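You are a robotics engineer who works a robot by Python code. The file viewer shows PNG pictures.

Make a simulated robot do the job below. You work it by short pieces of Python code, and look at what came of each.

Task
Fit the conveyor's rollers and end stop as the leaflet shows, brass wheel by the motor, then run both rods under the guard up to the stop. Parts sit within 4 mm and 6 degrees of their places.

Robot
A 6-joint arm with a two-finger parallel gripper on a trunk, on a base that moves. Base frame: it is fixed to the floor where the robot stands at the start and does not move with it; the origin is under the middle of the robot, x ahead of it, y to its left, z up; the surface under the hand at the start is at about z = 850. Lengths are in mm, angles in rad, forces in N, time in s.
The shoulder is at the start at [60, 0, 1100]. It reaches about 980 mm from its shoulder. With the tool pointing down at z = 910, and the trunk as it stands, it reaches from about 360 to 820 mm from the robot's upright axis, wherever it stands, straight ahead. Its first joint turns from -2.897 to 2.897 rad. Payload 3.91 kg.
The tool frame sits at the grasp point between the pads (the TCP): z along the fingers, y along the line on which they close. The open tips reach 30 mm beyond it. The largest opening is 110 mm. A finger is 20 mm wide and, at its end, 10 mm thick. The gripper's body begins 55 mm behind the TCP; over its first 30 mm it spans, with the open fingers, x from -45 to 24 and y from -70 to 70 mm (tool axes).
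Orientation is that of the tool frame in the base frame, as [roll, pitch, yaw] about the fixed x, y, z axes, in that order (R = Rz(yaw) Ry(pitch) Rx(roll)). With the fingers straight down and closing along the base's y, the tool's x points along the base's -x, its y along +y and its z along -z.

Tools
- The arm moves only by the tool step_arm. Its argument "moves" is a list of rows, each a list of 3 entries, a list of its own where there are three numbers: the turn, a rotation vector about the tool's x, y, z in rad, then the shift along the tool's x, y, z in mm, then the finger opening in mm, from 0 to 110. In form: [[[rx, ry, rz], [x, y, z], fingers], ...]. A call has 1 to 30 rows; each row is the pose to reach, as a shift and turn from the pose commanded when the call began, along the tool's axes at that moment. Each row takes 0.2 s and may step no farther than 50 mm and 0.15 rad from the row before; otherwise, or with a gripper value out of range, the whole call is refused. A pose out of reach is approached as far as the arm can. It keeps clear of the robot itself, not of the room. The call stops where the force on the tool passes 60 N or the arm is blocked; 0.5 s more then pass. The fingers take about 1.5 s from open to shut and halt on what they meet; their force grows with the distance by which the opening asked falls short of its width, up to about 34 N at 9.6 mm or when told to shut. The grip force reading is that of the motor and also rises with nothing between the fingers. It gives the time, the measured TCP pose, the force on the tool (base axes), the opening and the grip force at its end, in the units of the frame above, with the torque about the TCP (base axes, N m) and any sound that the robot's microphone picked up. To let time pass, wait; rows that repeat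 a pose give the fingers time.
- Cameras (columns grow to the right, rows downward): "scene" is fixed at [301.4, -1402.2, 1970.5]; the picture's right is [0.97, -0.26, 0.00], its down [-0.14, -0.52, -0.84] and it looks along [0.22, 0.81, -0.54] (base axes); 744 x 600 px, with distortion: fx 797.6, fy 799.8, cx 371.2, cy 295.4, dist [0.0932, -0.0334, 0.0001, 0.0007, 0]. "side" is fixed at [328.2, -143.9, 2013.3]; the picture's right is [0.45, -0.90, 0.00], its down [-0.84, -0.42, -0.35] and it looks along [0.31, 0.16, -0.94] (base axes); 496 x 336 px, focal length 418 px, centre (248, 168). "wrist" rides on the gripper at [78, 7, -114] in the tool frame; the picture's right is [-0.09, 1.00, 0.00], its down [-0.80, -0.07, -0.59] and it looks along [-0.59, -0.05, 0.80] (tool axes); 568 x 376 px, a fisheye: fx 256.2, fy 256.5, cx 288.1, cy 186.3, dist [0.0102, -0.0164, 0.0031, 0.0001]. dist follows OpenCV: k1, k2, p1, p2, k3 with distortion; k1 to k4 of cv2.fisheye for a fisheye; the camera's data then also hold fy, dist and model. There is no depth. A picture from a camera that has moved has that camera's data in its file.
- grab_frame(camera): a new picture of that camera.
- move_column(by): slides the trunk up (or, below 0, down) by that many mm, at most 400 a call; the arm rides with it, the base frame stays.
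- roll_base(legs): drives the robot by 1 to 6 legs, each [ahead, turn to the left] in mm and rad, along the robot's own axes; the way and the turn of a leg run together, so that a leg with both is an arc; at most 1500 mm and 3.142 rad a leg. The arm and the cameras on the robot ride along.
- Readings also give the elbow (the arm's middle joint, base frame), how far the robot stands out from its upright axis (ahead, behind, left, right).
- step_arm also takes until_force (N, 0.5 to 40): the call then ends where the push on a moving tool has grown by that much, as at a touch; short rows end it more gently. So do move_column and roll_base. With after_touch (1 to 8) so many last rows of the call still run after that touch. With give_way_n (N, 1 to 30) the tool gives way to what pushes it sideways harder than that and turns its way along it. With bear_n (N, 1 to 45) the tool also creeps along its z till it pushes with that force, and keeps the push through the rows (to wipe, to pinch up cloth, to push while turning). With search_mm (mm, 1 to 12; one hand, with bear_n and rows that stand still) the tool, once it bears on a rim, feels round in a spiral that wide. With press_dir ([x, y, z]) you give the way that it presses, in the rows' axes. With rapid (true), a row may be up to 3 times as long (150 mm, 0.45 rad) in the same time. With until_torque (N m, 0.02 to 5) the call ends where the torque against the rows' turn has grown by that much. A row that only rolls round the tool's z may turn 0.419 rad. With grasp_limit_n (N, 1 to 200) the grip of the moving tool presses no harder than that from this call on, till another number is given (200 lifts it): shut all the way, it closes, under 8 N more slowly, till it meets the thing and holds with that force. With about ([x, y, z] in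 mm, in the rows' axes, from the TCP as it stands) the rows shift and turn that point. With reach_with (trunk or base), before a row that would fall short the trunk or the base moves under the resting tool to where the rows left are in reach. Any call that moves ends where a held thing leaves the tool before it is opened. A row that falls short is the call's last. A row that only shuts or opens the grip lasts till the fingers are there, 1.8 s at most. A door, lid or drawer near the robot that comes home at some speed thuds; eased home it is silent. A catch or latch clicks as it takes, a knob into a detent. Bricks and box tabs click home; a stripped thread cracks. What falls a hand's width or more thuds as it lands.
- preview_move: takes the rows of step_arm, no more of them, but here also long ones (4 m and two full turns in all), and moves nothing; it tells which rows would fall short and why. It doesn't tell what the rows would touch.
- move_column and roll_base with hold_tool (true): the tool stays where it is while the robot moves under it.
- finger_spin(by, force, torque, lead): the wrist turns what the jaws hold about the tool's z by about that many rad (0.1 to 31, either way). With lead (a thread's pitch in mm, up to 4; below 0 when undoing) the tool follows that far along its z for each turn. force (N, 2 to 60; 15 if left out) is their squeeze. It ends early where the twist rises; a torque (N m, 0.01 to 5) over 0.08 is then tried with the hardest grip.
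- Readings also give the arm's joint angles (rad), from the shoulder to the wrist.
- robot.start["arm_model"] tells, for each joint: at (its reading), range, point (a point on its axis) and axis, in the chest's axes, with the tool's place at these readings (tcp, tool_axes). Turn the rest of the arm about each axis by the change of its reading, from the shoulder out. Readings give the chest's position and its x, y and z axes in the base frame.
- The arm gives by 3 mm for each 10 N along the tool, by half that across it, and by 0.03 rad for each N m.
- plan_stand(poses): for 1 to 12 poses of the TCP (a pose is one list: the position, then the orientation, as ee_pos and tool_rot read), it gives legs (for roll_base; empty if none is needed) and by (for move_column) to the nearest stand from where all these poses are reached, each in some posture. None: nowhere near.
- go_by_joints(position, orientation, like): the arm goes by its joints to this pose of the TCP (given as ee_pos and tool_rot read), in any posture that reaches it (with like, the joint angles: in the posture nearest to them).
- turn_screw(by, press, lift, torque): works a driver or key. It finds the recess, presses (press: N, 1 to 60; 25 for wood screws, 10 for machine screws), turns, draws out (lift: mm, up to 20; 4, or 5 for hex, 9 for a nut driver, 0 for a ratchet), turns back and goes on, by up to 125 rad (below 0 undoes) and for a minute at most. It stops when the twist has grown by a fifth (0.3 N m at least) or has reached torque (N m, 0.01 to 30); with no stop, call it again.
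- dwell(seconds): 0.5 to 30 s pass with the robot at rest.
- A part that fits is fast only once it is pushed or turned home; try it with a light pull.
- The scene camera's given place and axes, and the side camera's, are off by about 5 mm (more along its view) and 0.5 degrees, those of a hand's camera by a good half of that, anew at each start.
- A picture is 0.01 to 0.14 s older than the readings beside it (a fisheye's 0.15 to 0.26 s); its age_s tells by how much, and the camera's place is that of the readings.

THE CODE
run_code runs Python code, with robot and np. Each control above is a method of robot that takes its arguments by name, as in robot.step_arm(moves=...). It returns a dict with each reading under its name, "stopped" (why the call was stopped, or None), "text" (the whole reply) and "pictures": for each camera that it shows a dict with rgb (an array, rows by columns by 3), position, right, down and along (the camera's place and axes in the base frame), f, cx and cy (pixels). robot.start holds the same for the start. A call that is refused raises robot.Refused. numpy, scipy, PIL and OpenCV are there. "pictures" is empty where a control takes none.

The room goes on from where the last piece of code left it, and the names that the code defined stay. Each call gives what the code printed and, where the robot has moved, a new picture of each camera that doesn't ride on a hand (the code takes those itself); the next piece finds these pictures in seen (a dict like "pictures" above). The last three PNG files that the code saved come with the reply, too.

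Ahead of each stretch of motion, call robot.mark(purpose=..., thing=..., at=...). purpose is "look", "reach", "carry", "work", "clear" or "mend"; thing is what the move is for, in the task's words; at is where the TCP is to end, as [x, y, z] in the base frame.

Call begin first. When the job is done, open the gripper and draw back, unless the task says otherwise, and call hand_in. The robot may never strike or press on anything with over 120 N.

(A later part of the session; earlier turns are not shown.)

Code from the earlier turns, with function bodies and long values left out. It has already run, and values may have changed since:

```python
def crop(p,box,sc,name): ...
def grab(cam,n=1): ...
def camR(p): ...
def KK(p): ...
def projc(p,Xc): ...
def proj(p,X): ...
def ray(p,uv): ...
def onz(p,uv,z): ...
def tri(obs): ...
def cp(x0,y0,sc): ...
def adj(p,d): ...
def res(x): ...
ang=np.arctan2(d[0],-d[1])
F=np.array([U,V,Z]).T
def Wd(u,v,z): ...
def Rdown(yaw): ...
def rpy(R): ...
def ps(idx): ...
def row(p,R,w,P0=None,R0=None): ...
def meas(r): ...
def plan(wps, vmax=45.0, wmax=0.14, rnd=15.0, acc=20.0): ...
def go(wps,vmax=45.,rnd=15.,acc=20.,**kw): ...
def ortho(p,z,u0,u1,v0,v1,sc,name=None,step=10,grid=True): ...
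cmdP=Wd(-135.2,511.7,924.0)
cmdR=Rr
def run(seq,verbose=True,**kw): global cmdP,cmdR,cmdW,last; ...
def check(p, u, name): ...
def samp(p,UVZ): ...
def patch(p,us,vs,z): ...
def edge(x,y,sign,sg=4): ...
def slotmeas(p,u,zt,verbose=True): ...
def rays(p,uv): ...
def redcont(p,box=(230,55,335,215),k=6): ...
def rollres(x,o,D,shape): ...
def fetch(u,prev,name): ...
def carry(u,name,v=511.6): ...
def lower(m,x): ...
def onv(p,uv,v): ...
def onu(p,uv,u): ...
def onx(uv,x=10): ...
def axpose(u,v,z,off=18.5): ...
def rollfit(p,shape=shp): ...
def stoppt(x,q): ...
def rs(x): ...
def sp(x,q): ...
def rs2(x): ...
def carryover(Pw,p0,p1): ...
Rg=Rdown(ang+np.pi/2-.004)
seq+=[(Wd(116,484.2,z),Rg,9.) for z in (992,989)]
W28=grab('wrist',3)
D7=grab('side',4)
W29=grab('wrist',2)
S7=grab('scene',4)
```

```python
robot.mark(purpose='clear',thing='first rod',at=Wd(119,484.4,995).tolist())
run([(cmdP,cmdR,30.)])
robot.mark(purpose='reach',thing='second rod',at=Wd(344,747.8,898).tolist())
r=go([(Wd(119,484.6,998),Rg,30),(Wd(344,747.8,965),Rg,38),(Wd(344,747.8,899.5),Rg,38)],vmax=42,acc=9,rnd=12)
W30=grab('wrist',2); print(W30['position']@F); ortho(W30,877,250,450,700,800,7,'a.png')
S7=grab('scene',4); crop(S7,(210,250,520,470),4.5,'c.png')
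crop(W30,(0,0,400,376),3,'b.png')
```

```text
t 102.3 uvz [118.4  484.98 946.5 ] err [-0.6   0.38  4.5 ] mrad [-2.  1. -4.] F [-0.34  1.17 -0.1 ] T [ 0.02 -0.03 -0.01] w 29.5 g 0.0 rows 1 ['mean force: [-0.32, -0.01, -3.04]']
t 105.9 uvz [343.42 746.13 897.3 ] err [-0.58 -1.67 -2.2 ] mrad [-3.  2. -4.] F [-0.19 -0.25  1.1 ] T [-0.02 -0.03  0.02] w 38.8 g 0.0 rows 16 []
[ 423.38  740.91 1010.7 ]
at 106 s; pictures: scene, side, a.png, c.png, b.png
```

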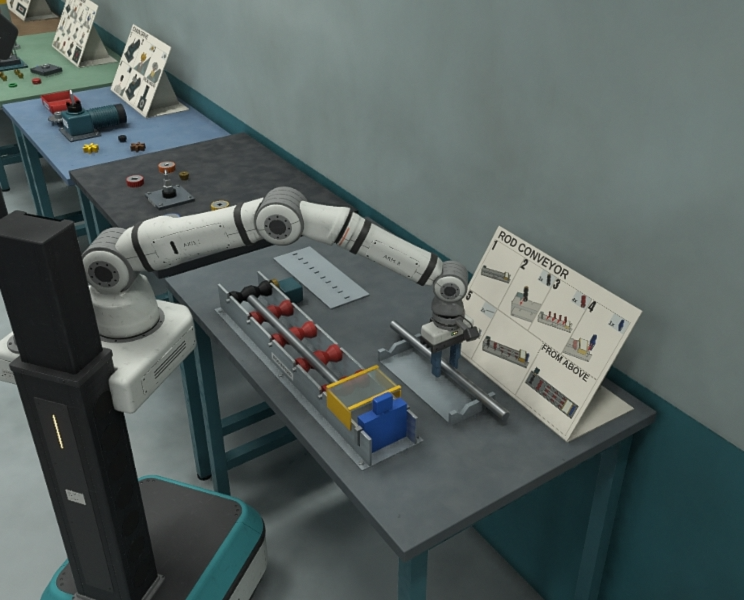

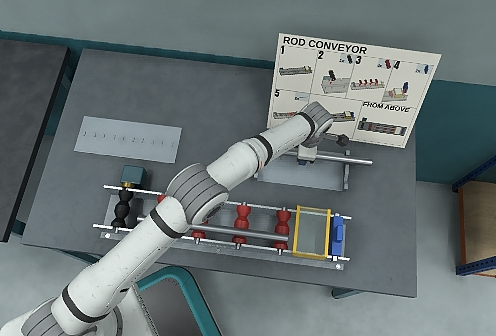

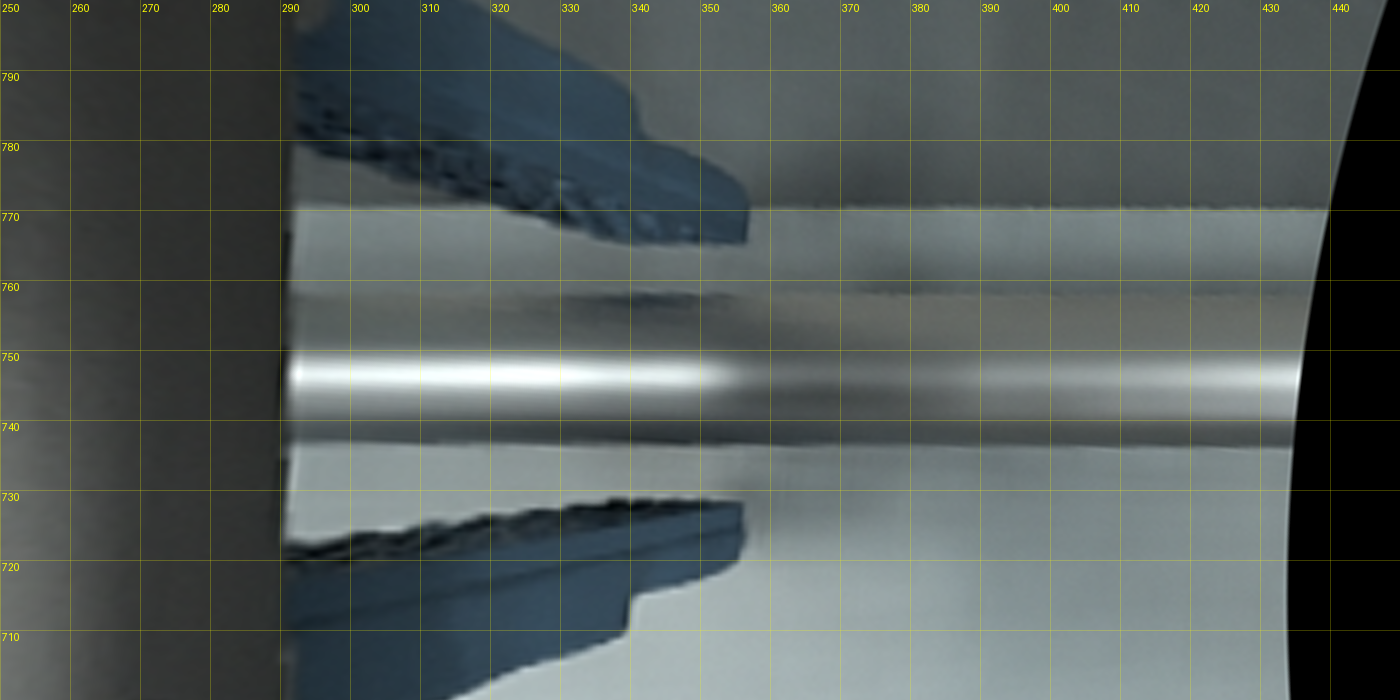

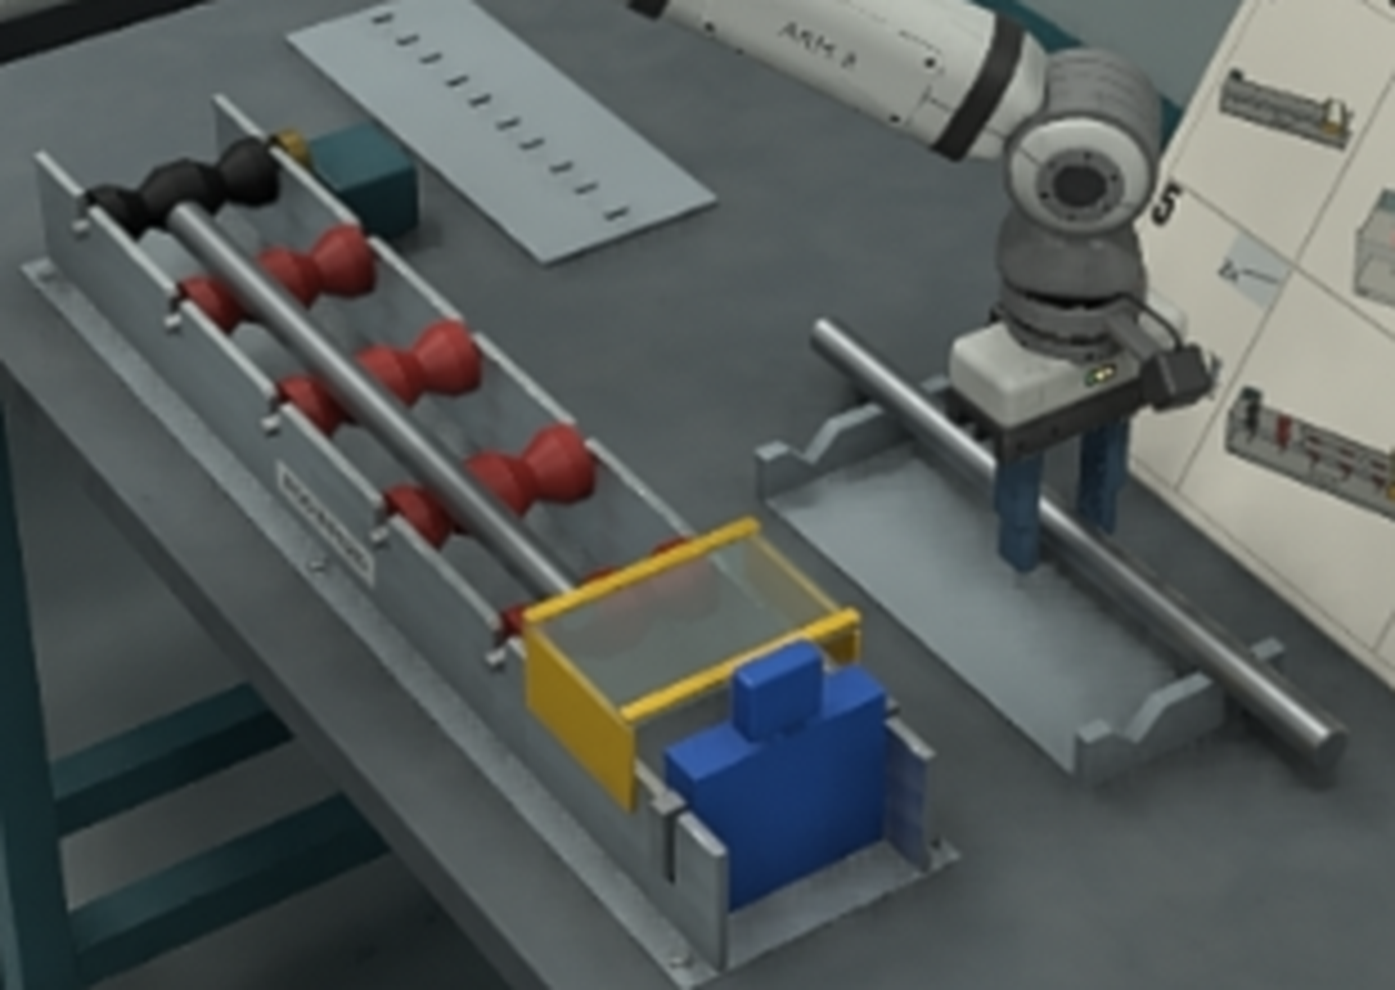

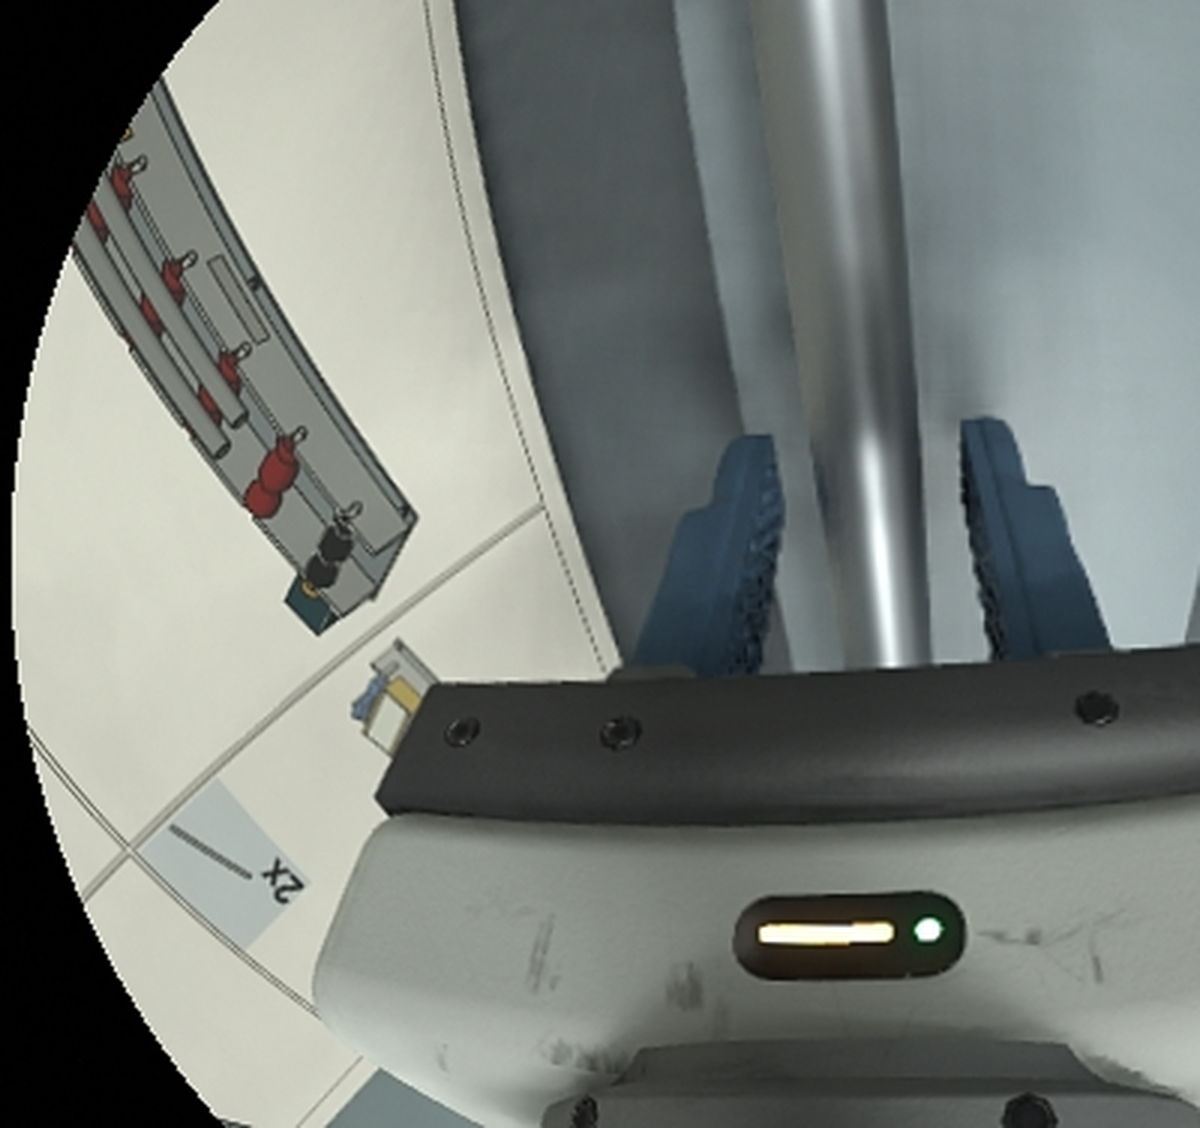

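```python
r=run([(cmdP,cmdR,9.)]); assert 20<r['width']<23
robot.mark(purpose='carry',thing='second rod',at=Wd(120,531.5,947).tolist())
seq=plan([(Wd(344,747.8,955),Rg,9),(Wd(260,668,1010),Rg,9),(Wd(118,531.7,1010),Rg,9),(Wd(118,531.7,990),Rg,9)],vmax=38,acc=9,rnd=10)
seq+=[(Wd(118,531.7,z),Rg,9.) for z in (986,983)]
r=run(seq)
W31=grab('wrist',3); print(W31['position']@F)
ortho(W31,904.5,-60,230,430,590,5,'a.png')
D7=grab('side',4); crop(D7,(100,170,370,290),5.5,'b.png')
```

```text
t 106.7 uvz [345.11 746.72 898.2 ] err [ 1.11 -1.08 -1.3 ] mrad [-3.  3. -1.] F [ 0.68  1.67 -0.1 ] T [ 0.03 -0.01  0.08] w 21.6 g 34.0 rows 1 ['mean force: [0.04, -0.02, 0.28]']
t 110.5 uvz [117.51 531.19 982.6 ] err [-0.49 -0.51 -0.4 ] mrad [-5.  4. -3.] F [  0.5   -0.38 -11.  ] T [ 0.04  0.01 -0.01] w 21.5 g 34.0 rows 17 []
[ 197.56  523.5  1096.7 ]
at 111 s; pictures: scene, side, a.png, b.png
```

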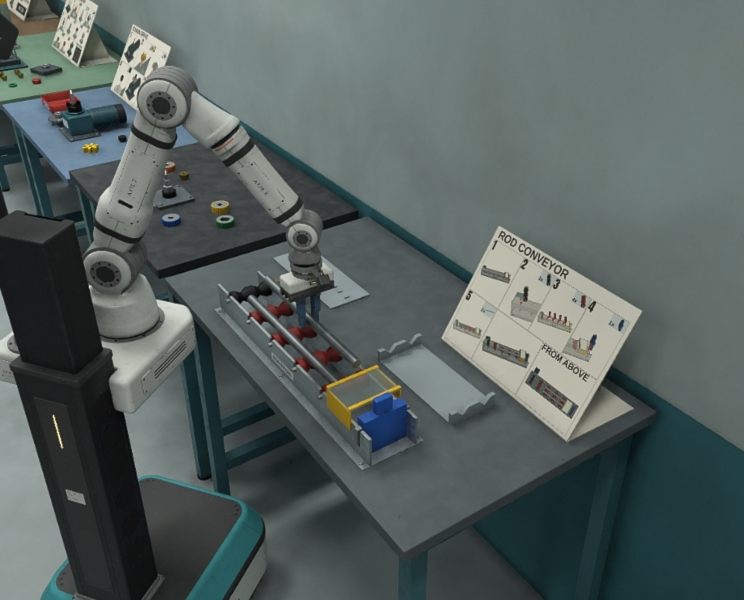

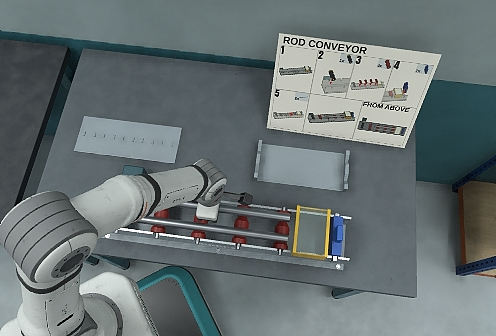

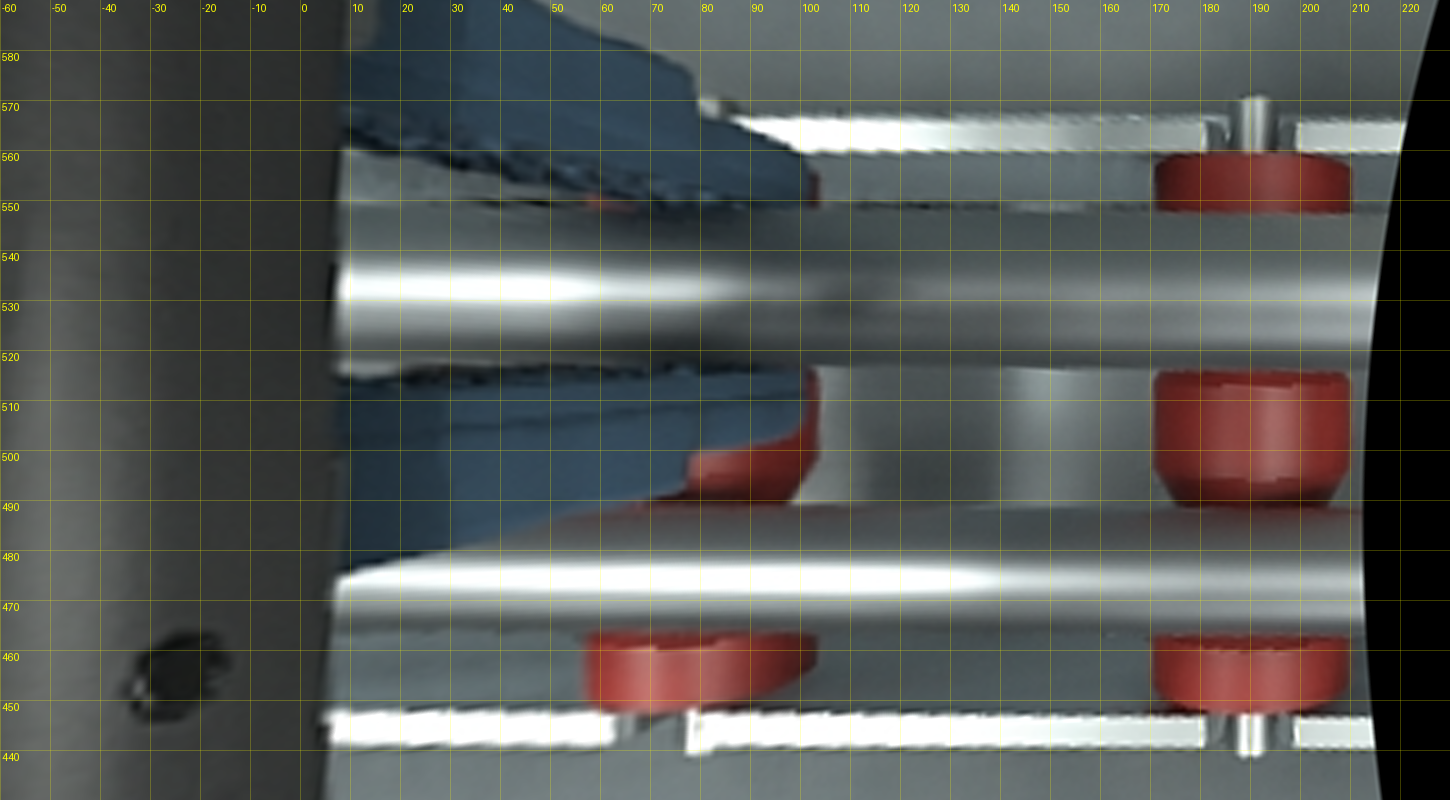

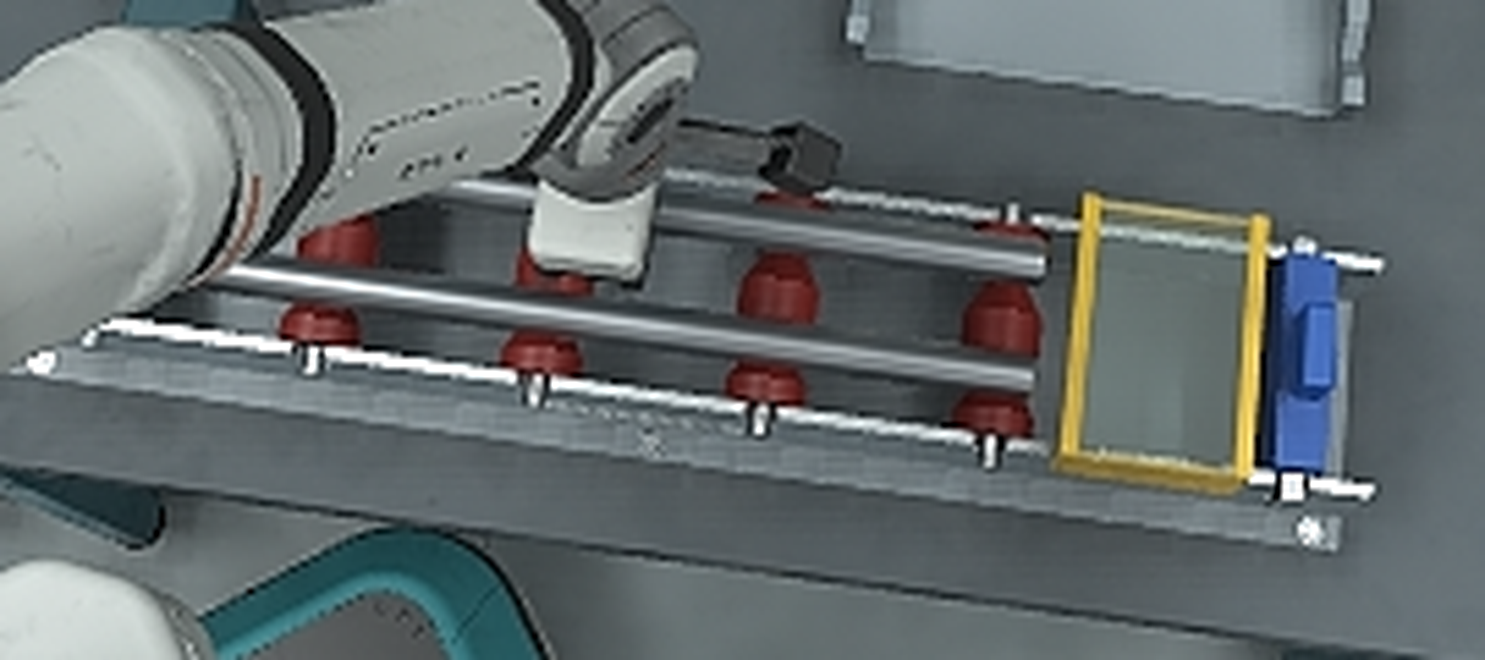

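```python
Rg2=Rdown(ang+np.pi/2-.001)
r=run([(Wd(120,531.7,z),Rg2,9.) for z in (976,964,953,947,943)],until_force=14)
W32=grab('wrist',2); crop(W32,(60,0,510,240),3,'b.png'); print(W32['position']@F)
ortho(W32,926.5,40,220,430,590,7,'a.png')
S7=grab('scene',4); crop(S7,(210,250,430,470),5.5,'c.png')
print(robot.preview_move(moves=[row(Wd(-103,508,990),Rg2,39),row(Wd(-103,508,953),Rg2,39),row(Wd(25,508,953),Rg2,39)])['text'])
```

```text
t 112.4 uvz [118.67 530.9  946.6 ] err [-1.33 -0.8   3.6 ] mrad [-1. -0.  2.] F [ 1.37 -1.85 -0.1 ] T [-0.03 -0.21 -0.11] w 21.5 g 34.4 rows 5 []
[ 197.87  525.3  1061.5 ]
every row is in reach
at 112 s; pictures: scene, side, b.png, a.png, c.png
```

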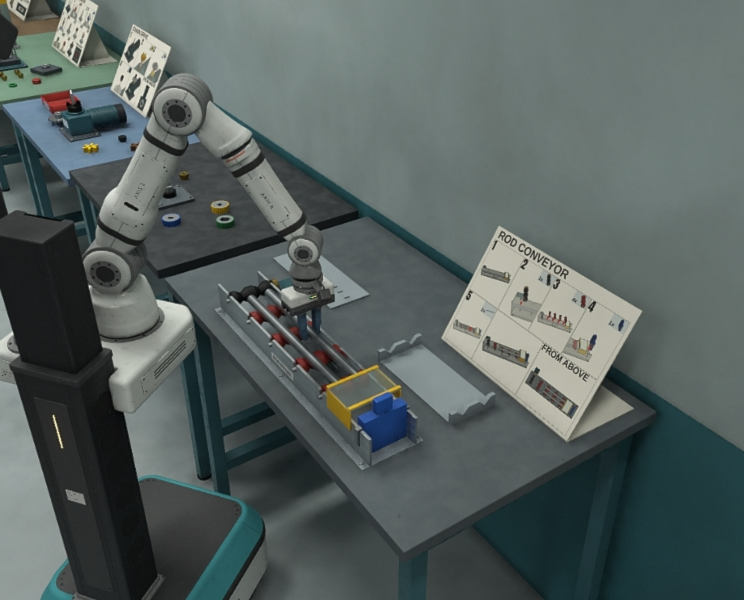

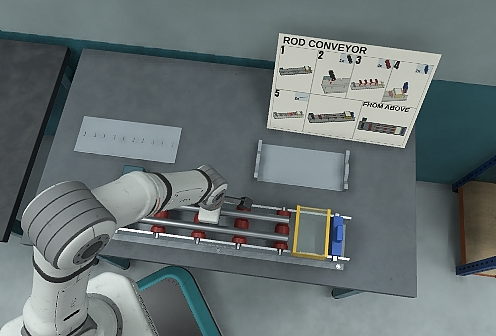

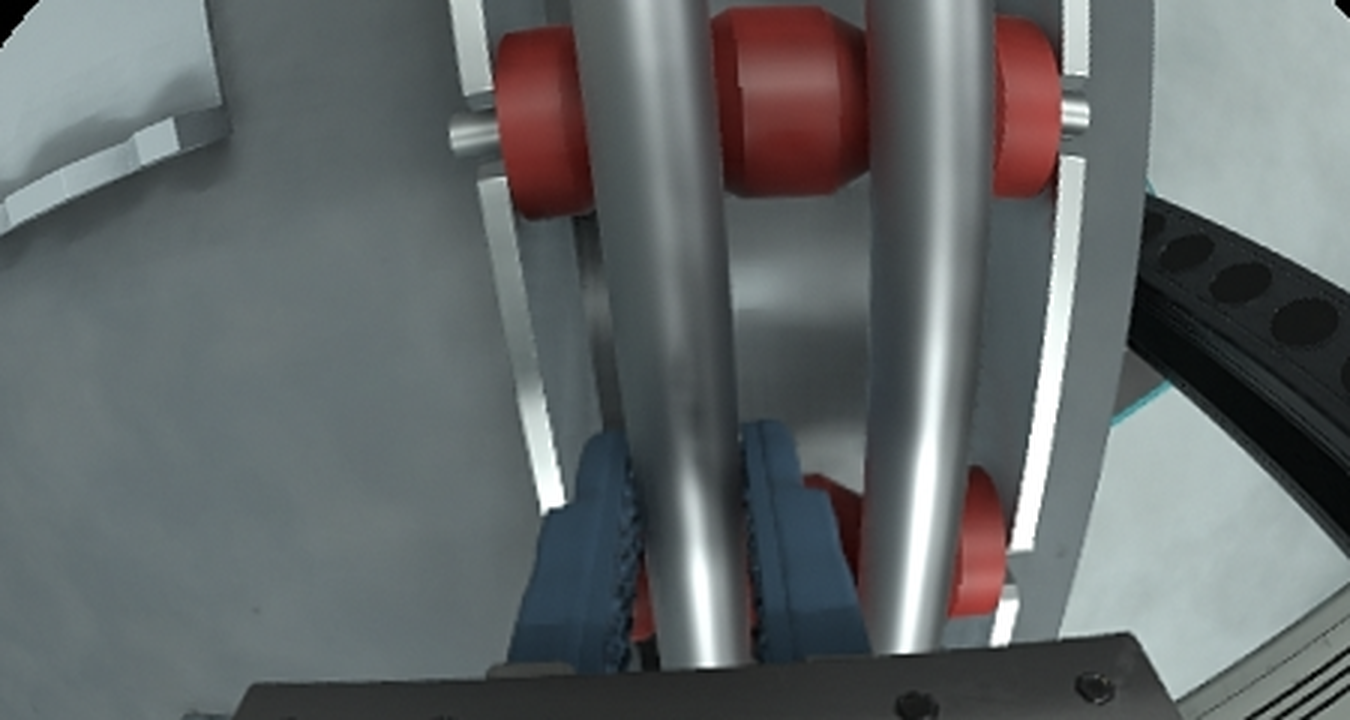

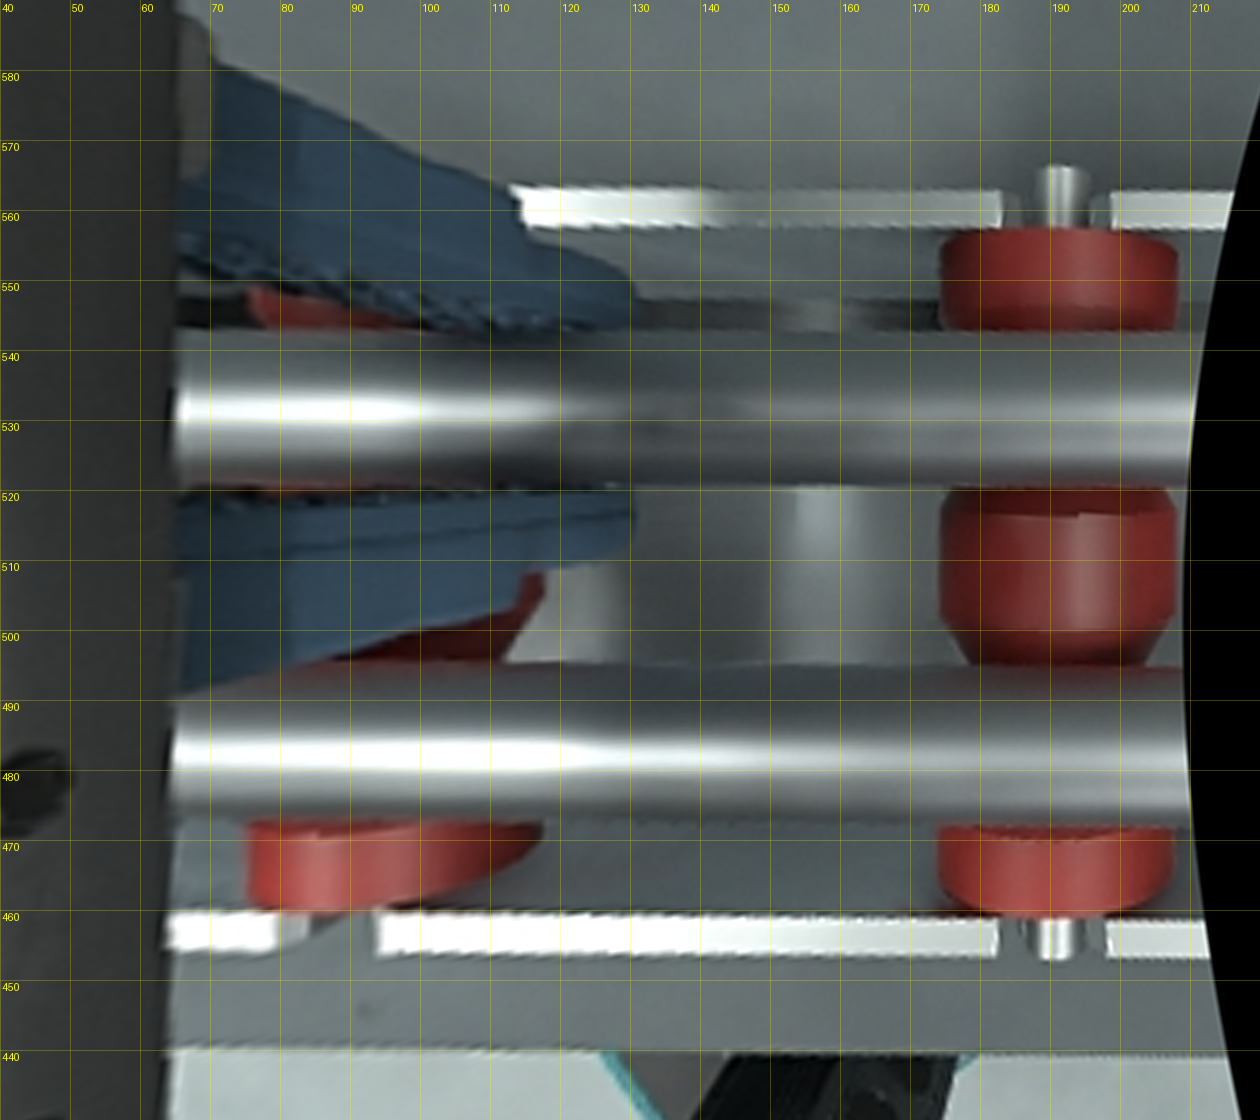

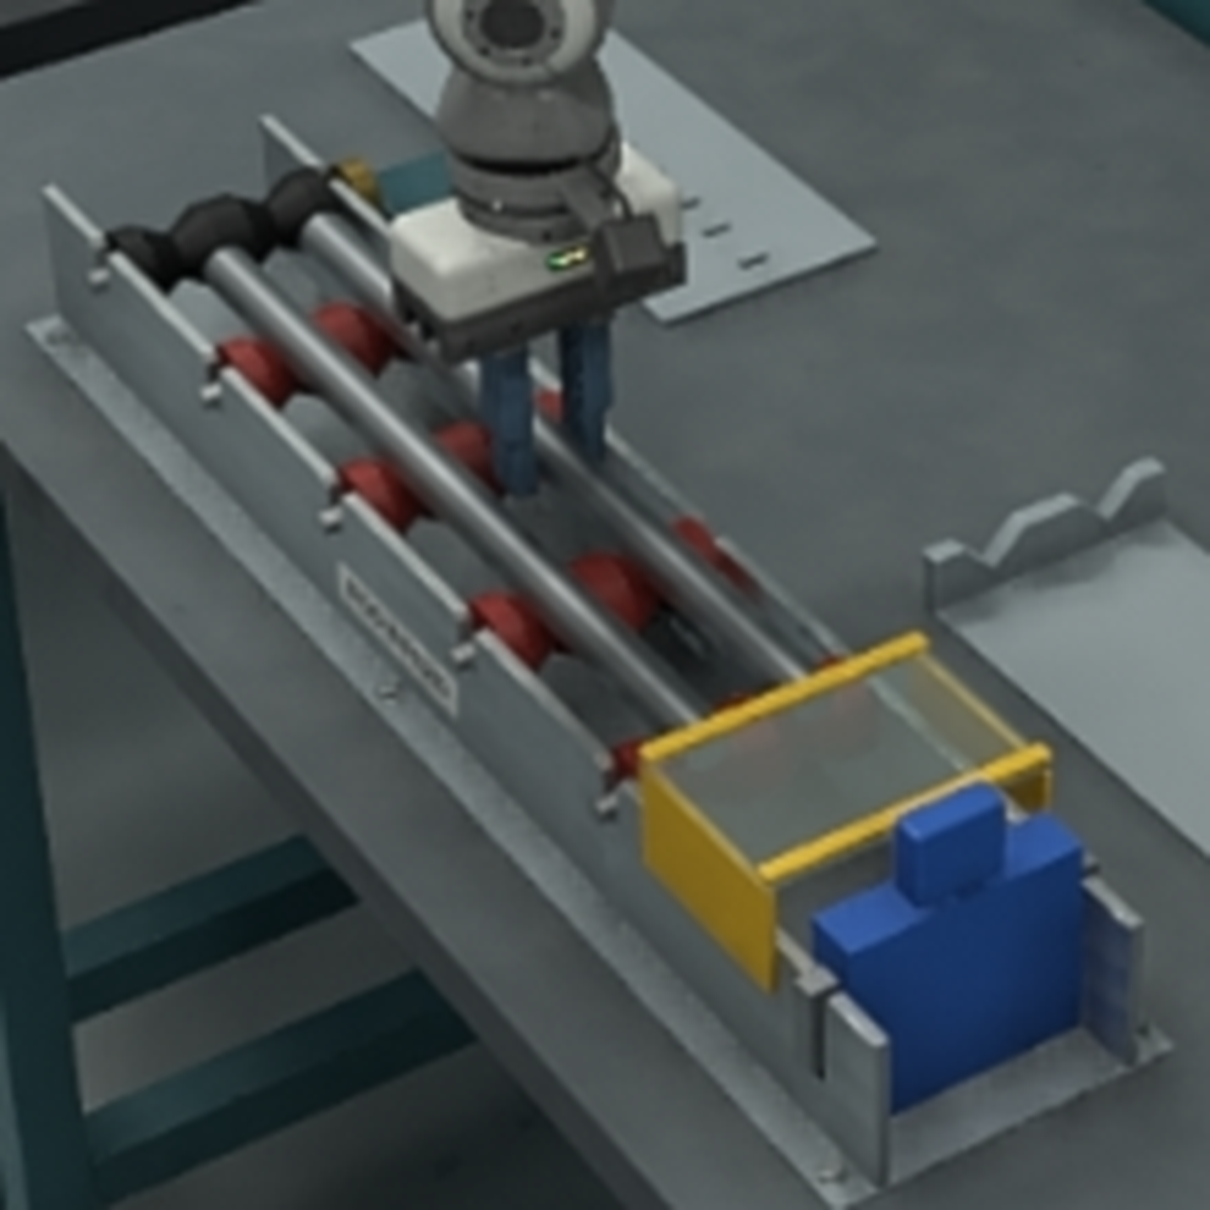

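```python
robot.mark(purpose='clear',thing='second rod',at=Wd(120,531.7,985).tolist())
run([(cmdP,cmdR,30.)])
robot.mark(purpose='reach',thing='rear ends of both rods',at=Wd(-102,508.5,952).tolist())
Rg3=Rdown(ang+np.pi/2-.002)
r=go([(Wd(120,531.7,992),Rg3,30),(Wd(-104,508.7,995),Rg3,39),(Wd(-102,508.7,953),Rg3,39)],vmax=40,acc=8,rnd=8)
W33=grab('wrist',2); crop(W33,(60,0,510,240),3,'b.png'); print(W33['position']@F)
ortho(W33,926.5,-150,-10,430,590,7,'a.png')
S7=grab('scene',4); crop(S7,(210,220,340,350),8,'c.png')
```

```text
t 113.4 uvz [119.13 532.54 947.7 ] err [-0.87  0.84  4.7 ] mrad [-3.  2.  2.] F [-0.6  0.1 -0.3] T [-0.07  0.    0.01] w 29.4 g 0.0 rows 1 ['mean force: [-0.19, 0.35, -3.76]']
t 116.4 uvz [-102.34  506.44  952.3 ] err [-0.34 -2.26 -0.7 ] mrad [-1.  2.  3.] F [-0.47  0.48 -0.2 ] T [-0.02 -0.02  0.01] w 39.5 g 0.0 rows 13 []
[ -23.39  501.35 1066.7 ]
at 116 s; pictures: scene, side, b.png, a.png, c.png
```

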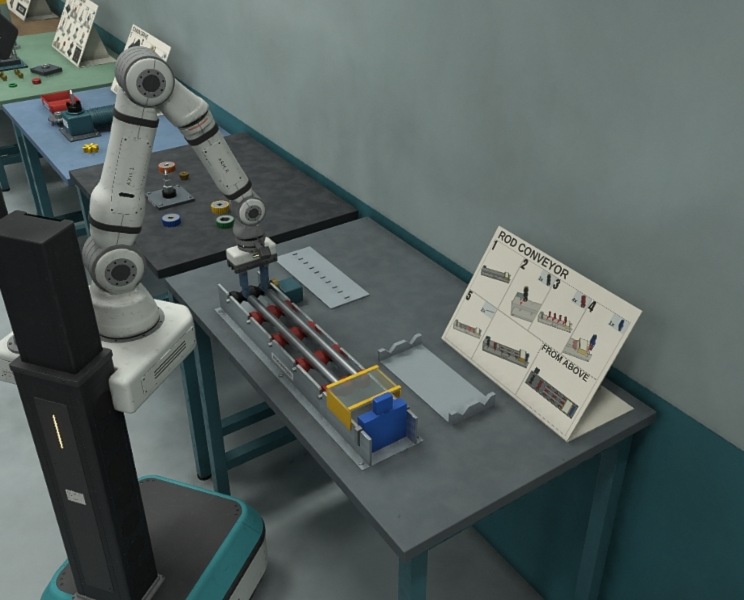

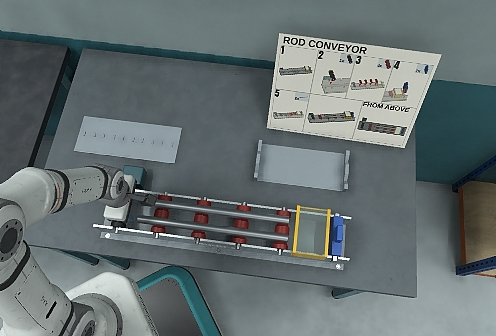

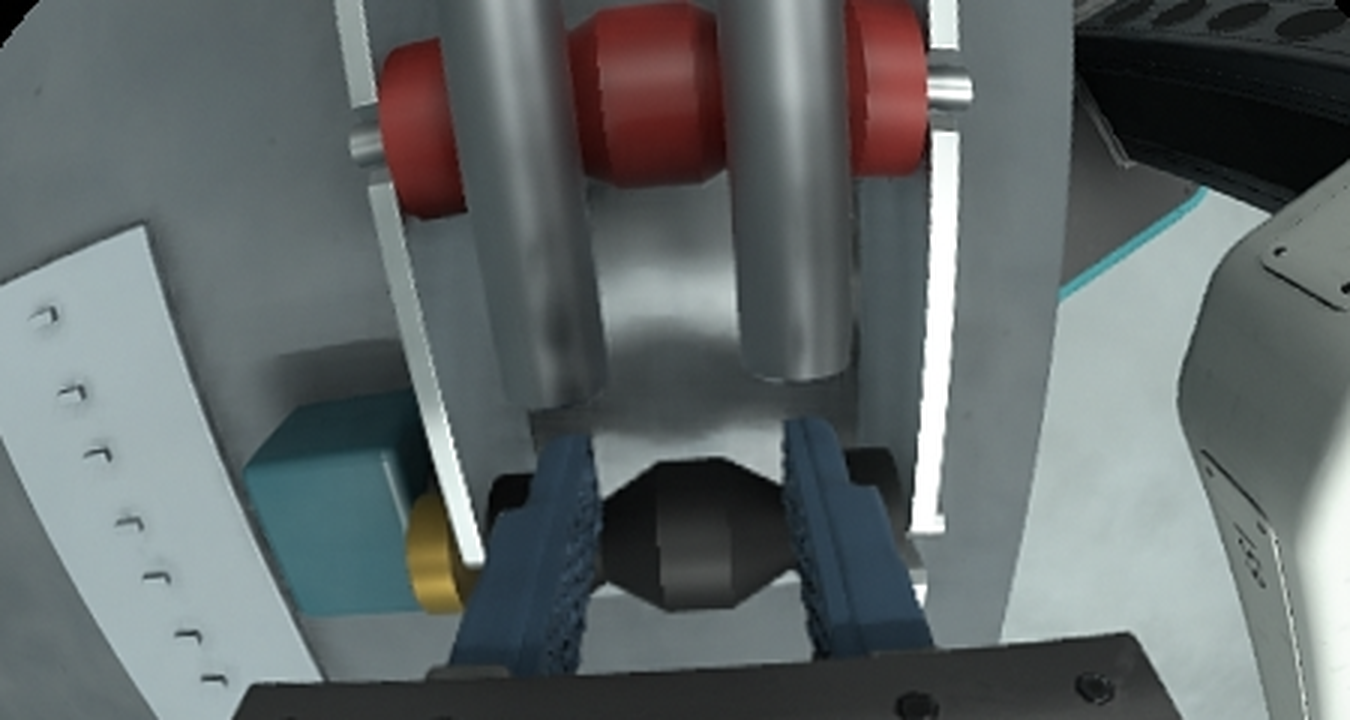

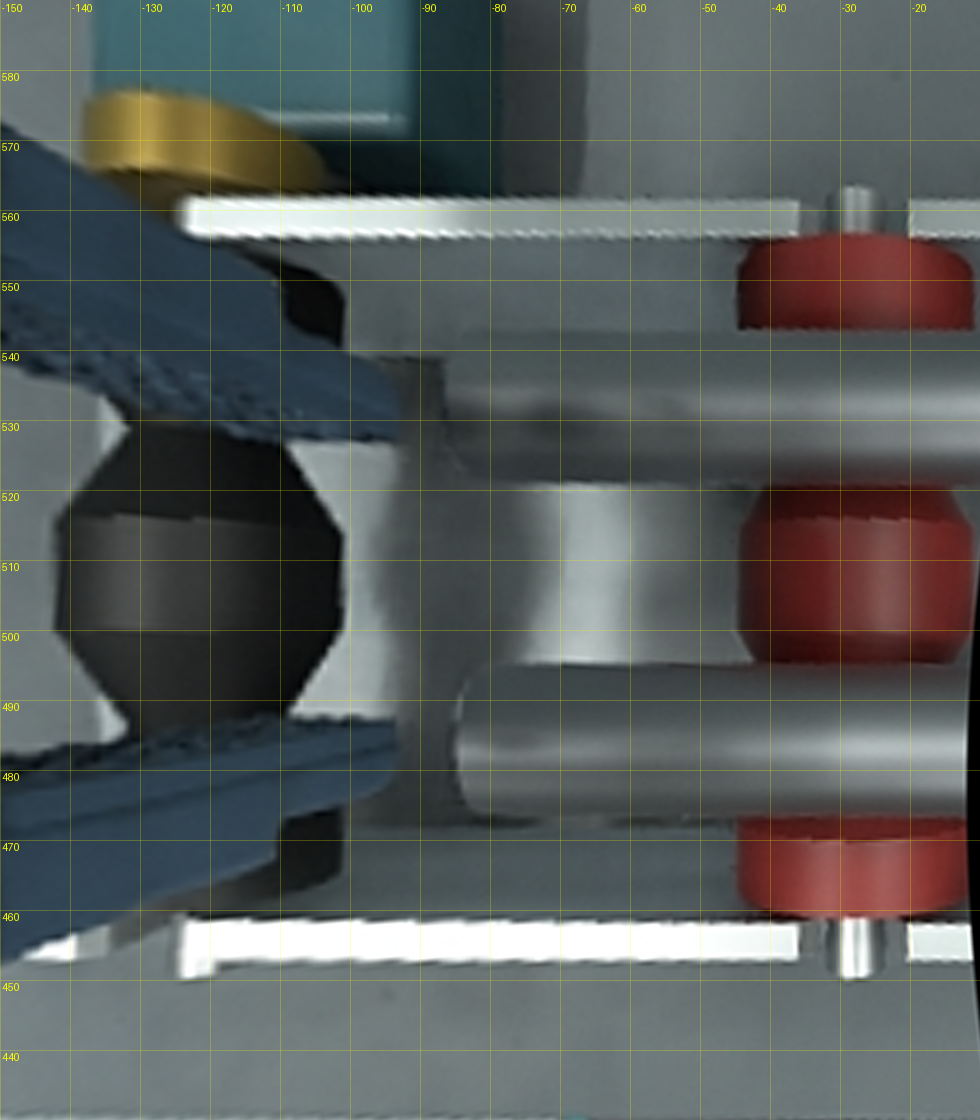

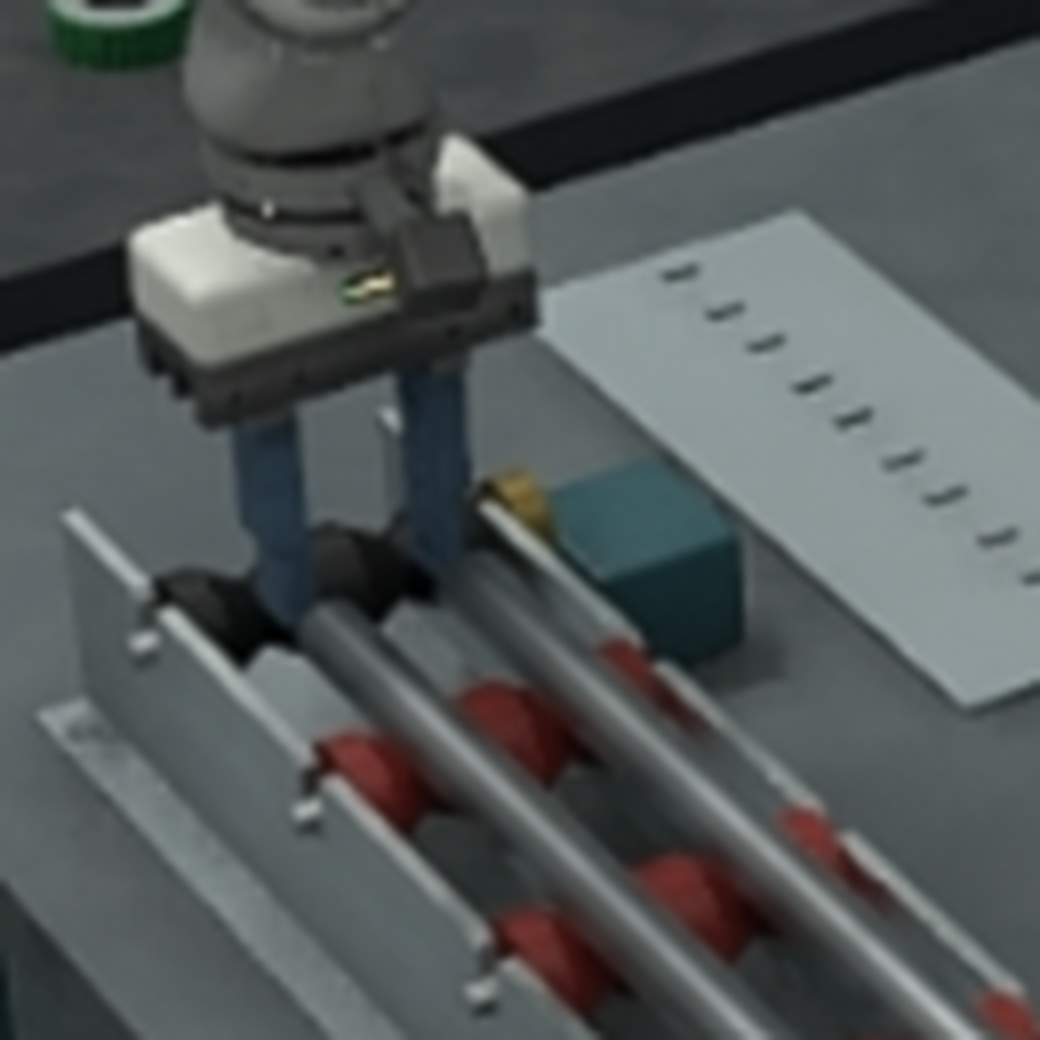

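```python
robot.mark(purpose='work',thing='both rods, run under the guard up to the stop',at=Wd(21,508.5,952).tolist())
Rg4=Rdown(ang+np.pi/2-.004)
r=run([(Wd(u,509.2,953),Rg4,39.) for u in (-92,-70,-45,-20,0,12,16,19,21,23,25,27)],until_force=18)
W34=grab('wrist',2); print(W34['position']@F,cmdP@F)
ortho(W34,926.5,-30,110,430,590,7,'a.png')
S8=grab('scene',4); crop(S8,(210,250,430,470),5.5,'c.png')
D8=grab('side',6); crop(D8,(260,190,370,280),12,'b.png')
```

```text
t 122.5 uvz [ 23.73 507.65 953.1 ] err [-3.27 -1.55  0.1 ] mrad [-2.  4.  3.] F [-6.37 -0.98  0.5 ] T [-0.04  0.08  0.03] w 39.7 g 0.3 rows 12 []
[ 104.82  502.35 1065.  ] [ 27.  509.2 953. ]
at 123 s; pictures: scene, side, a.png, c.png, b.png
```

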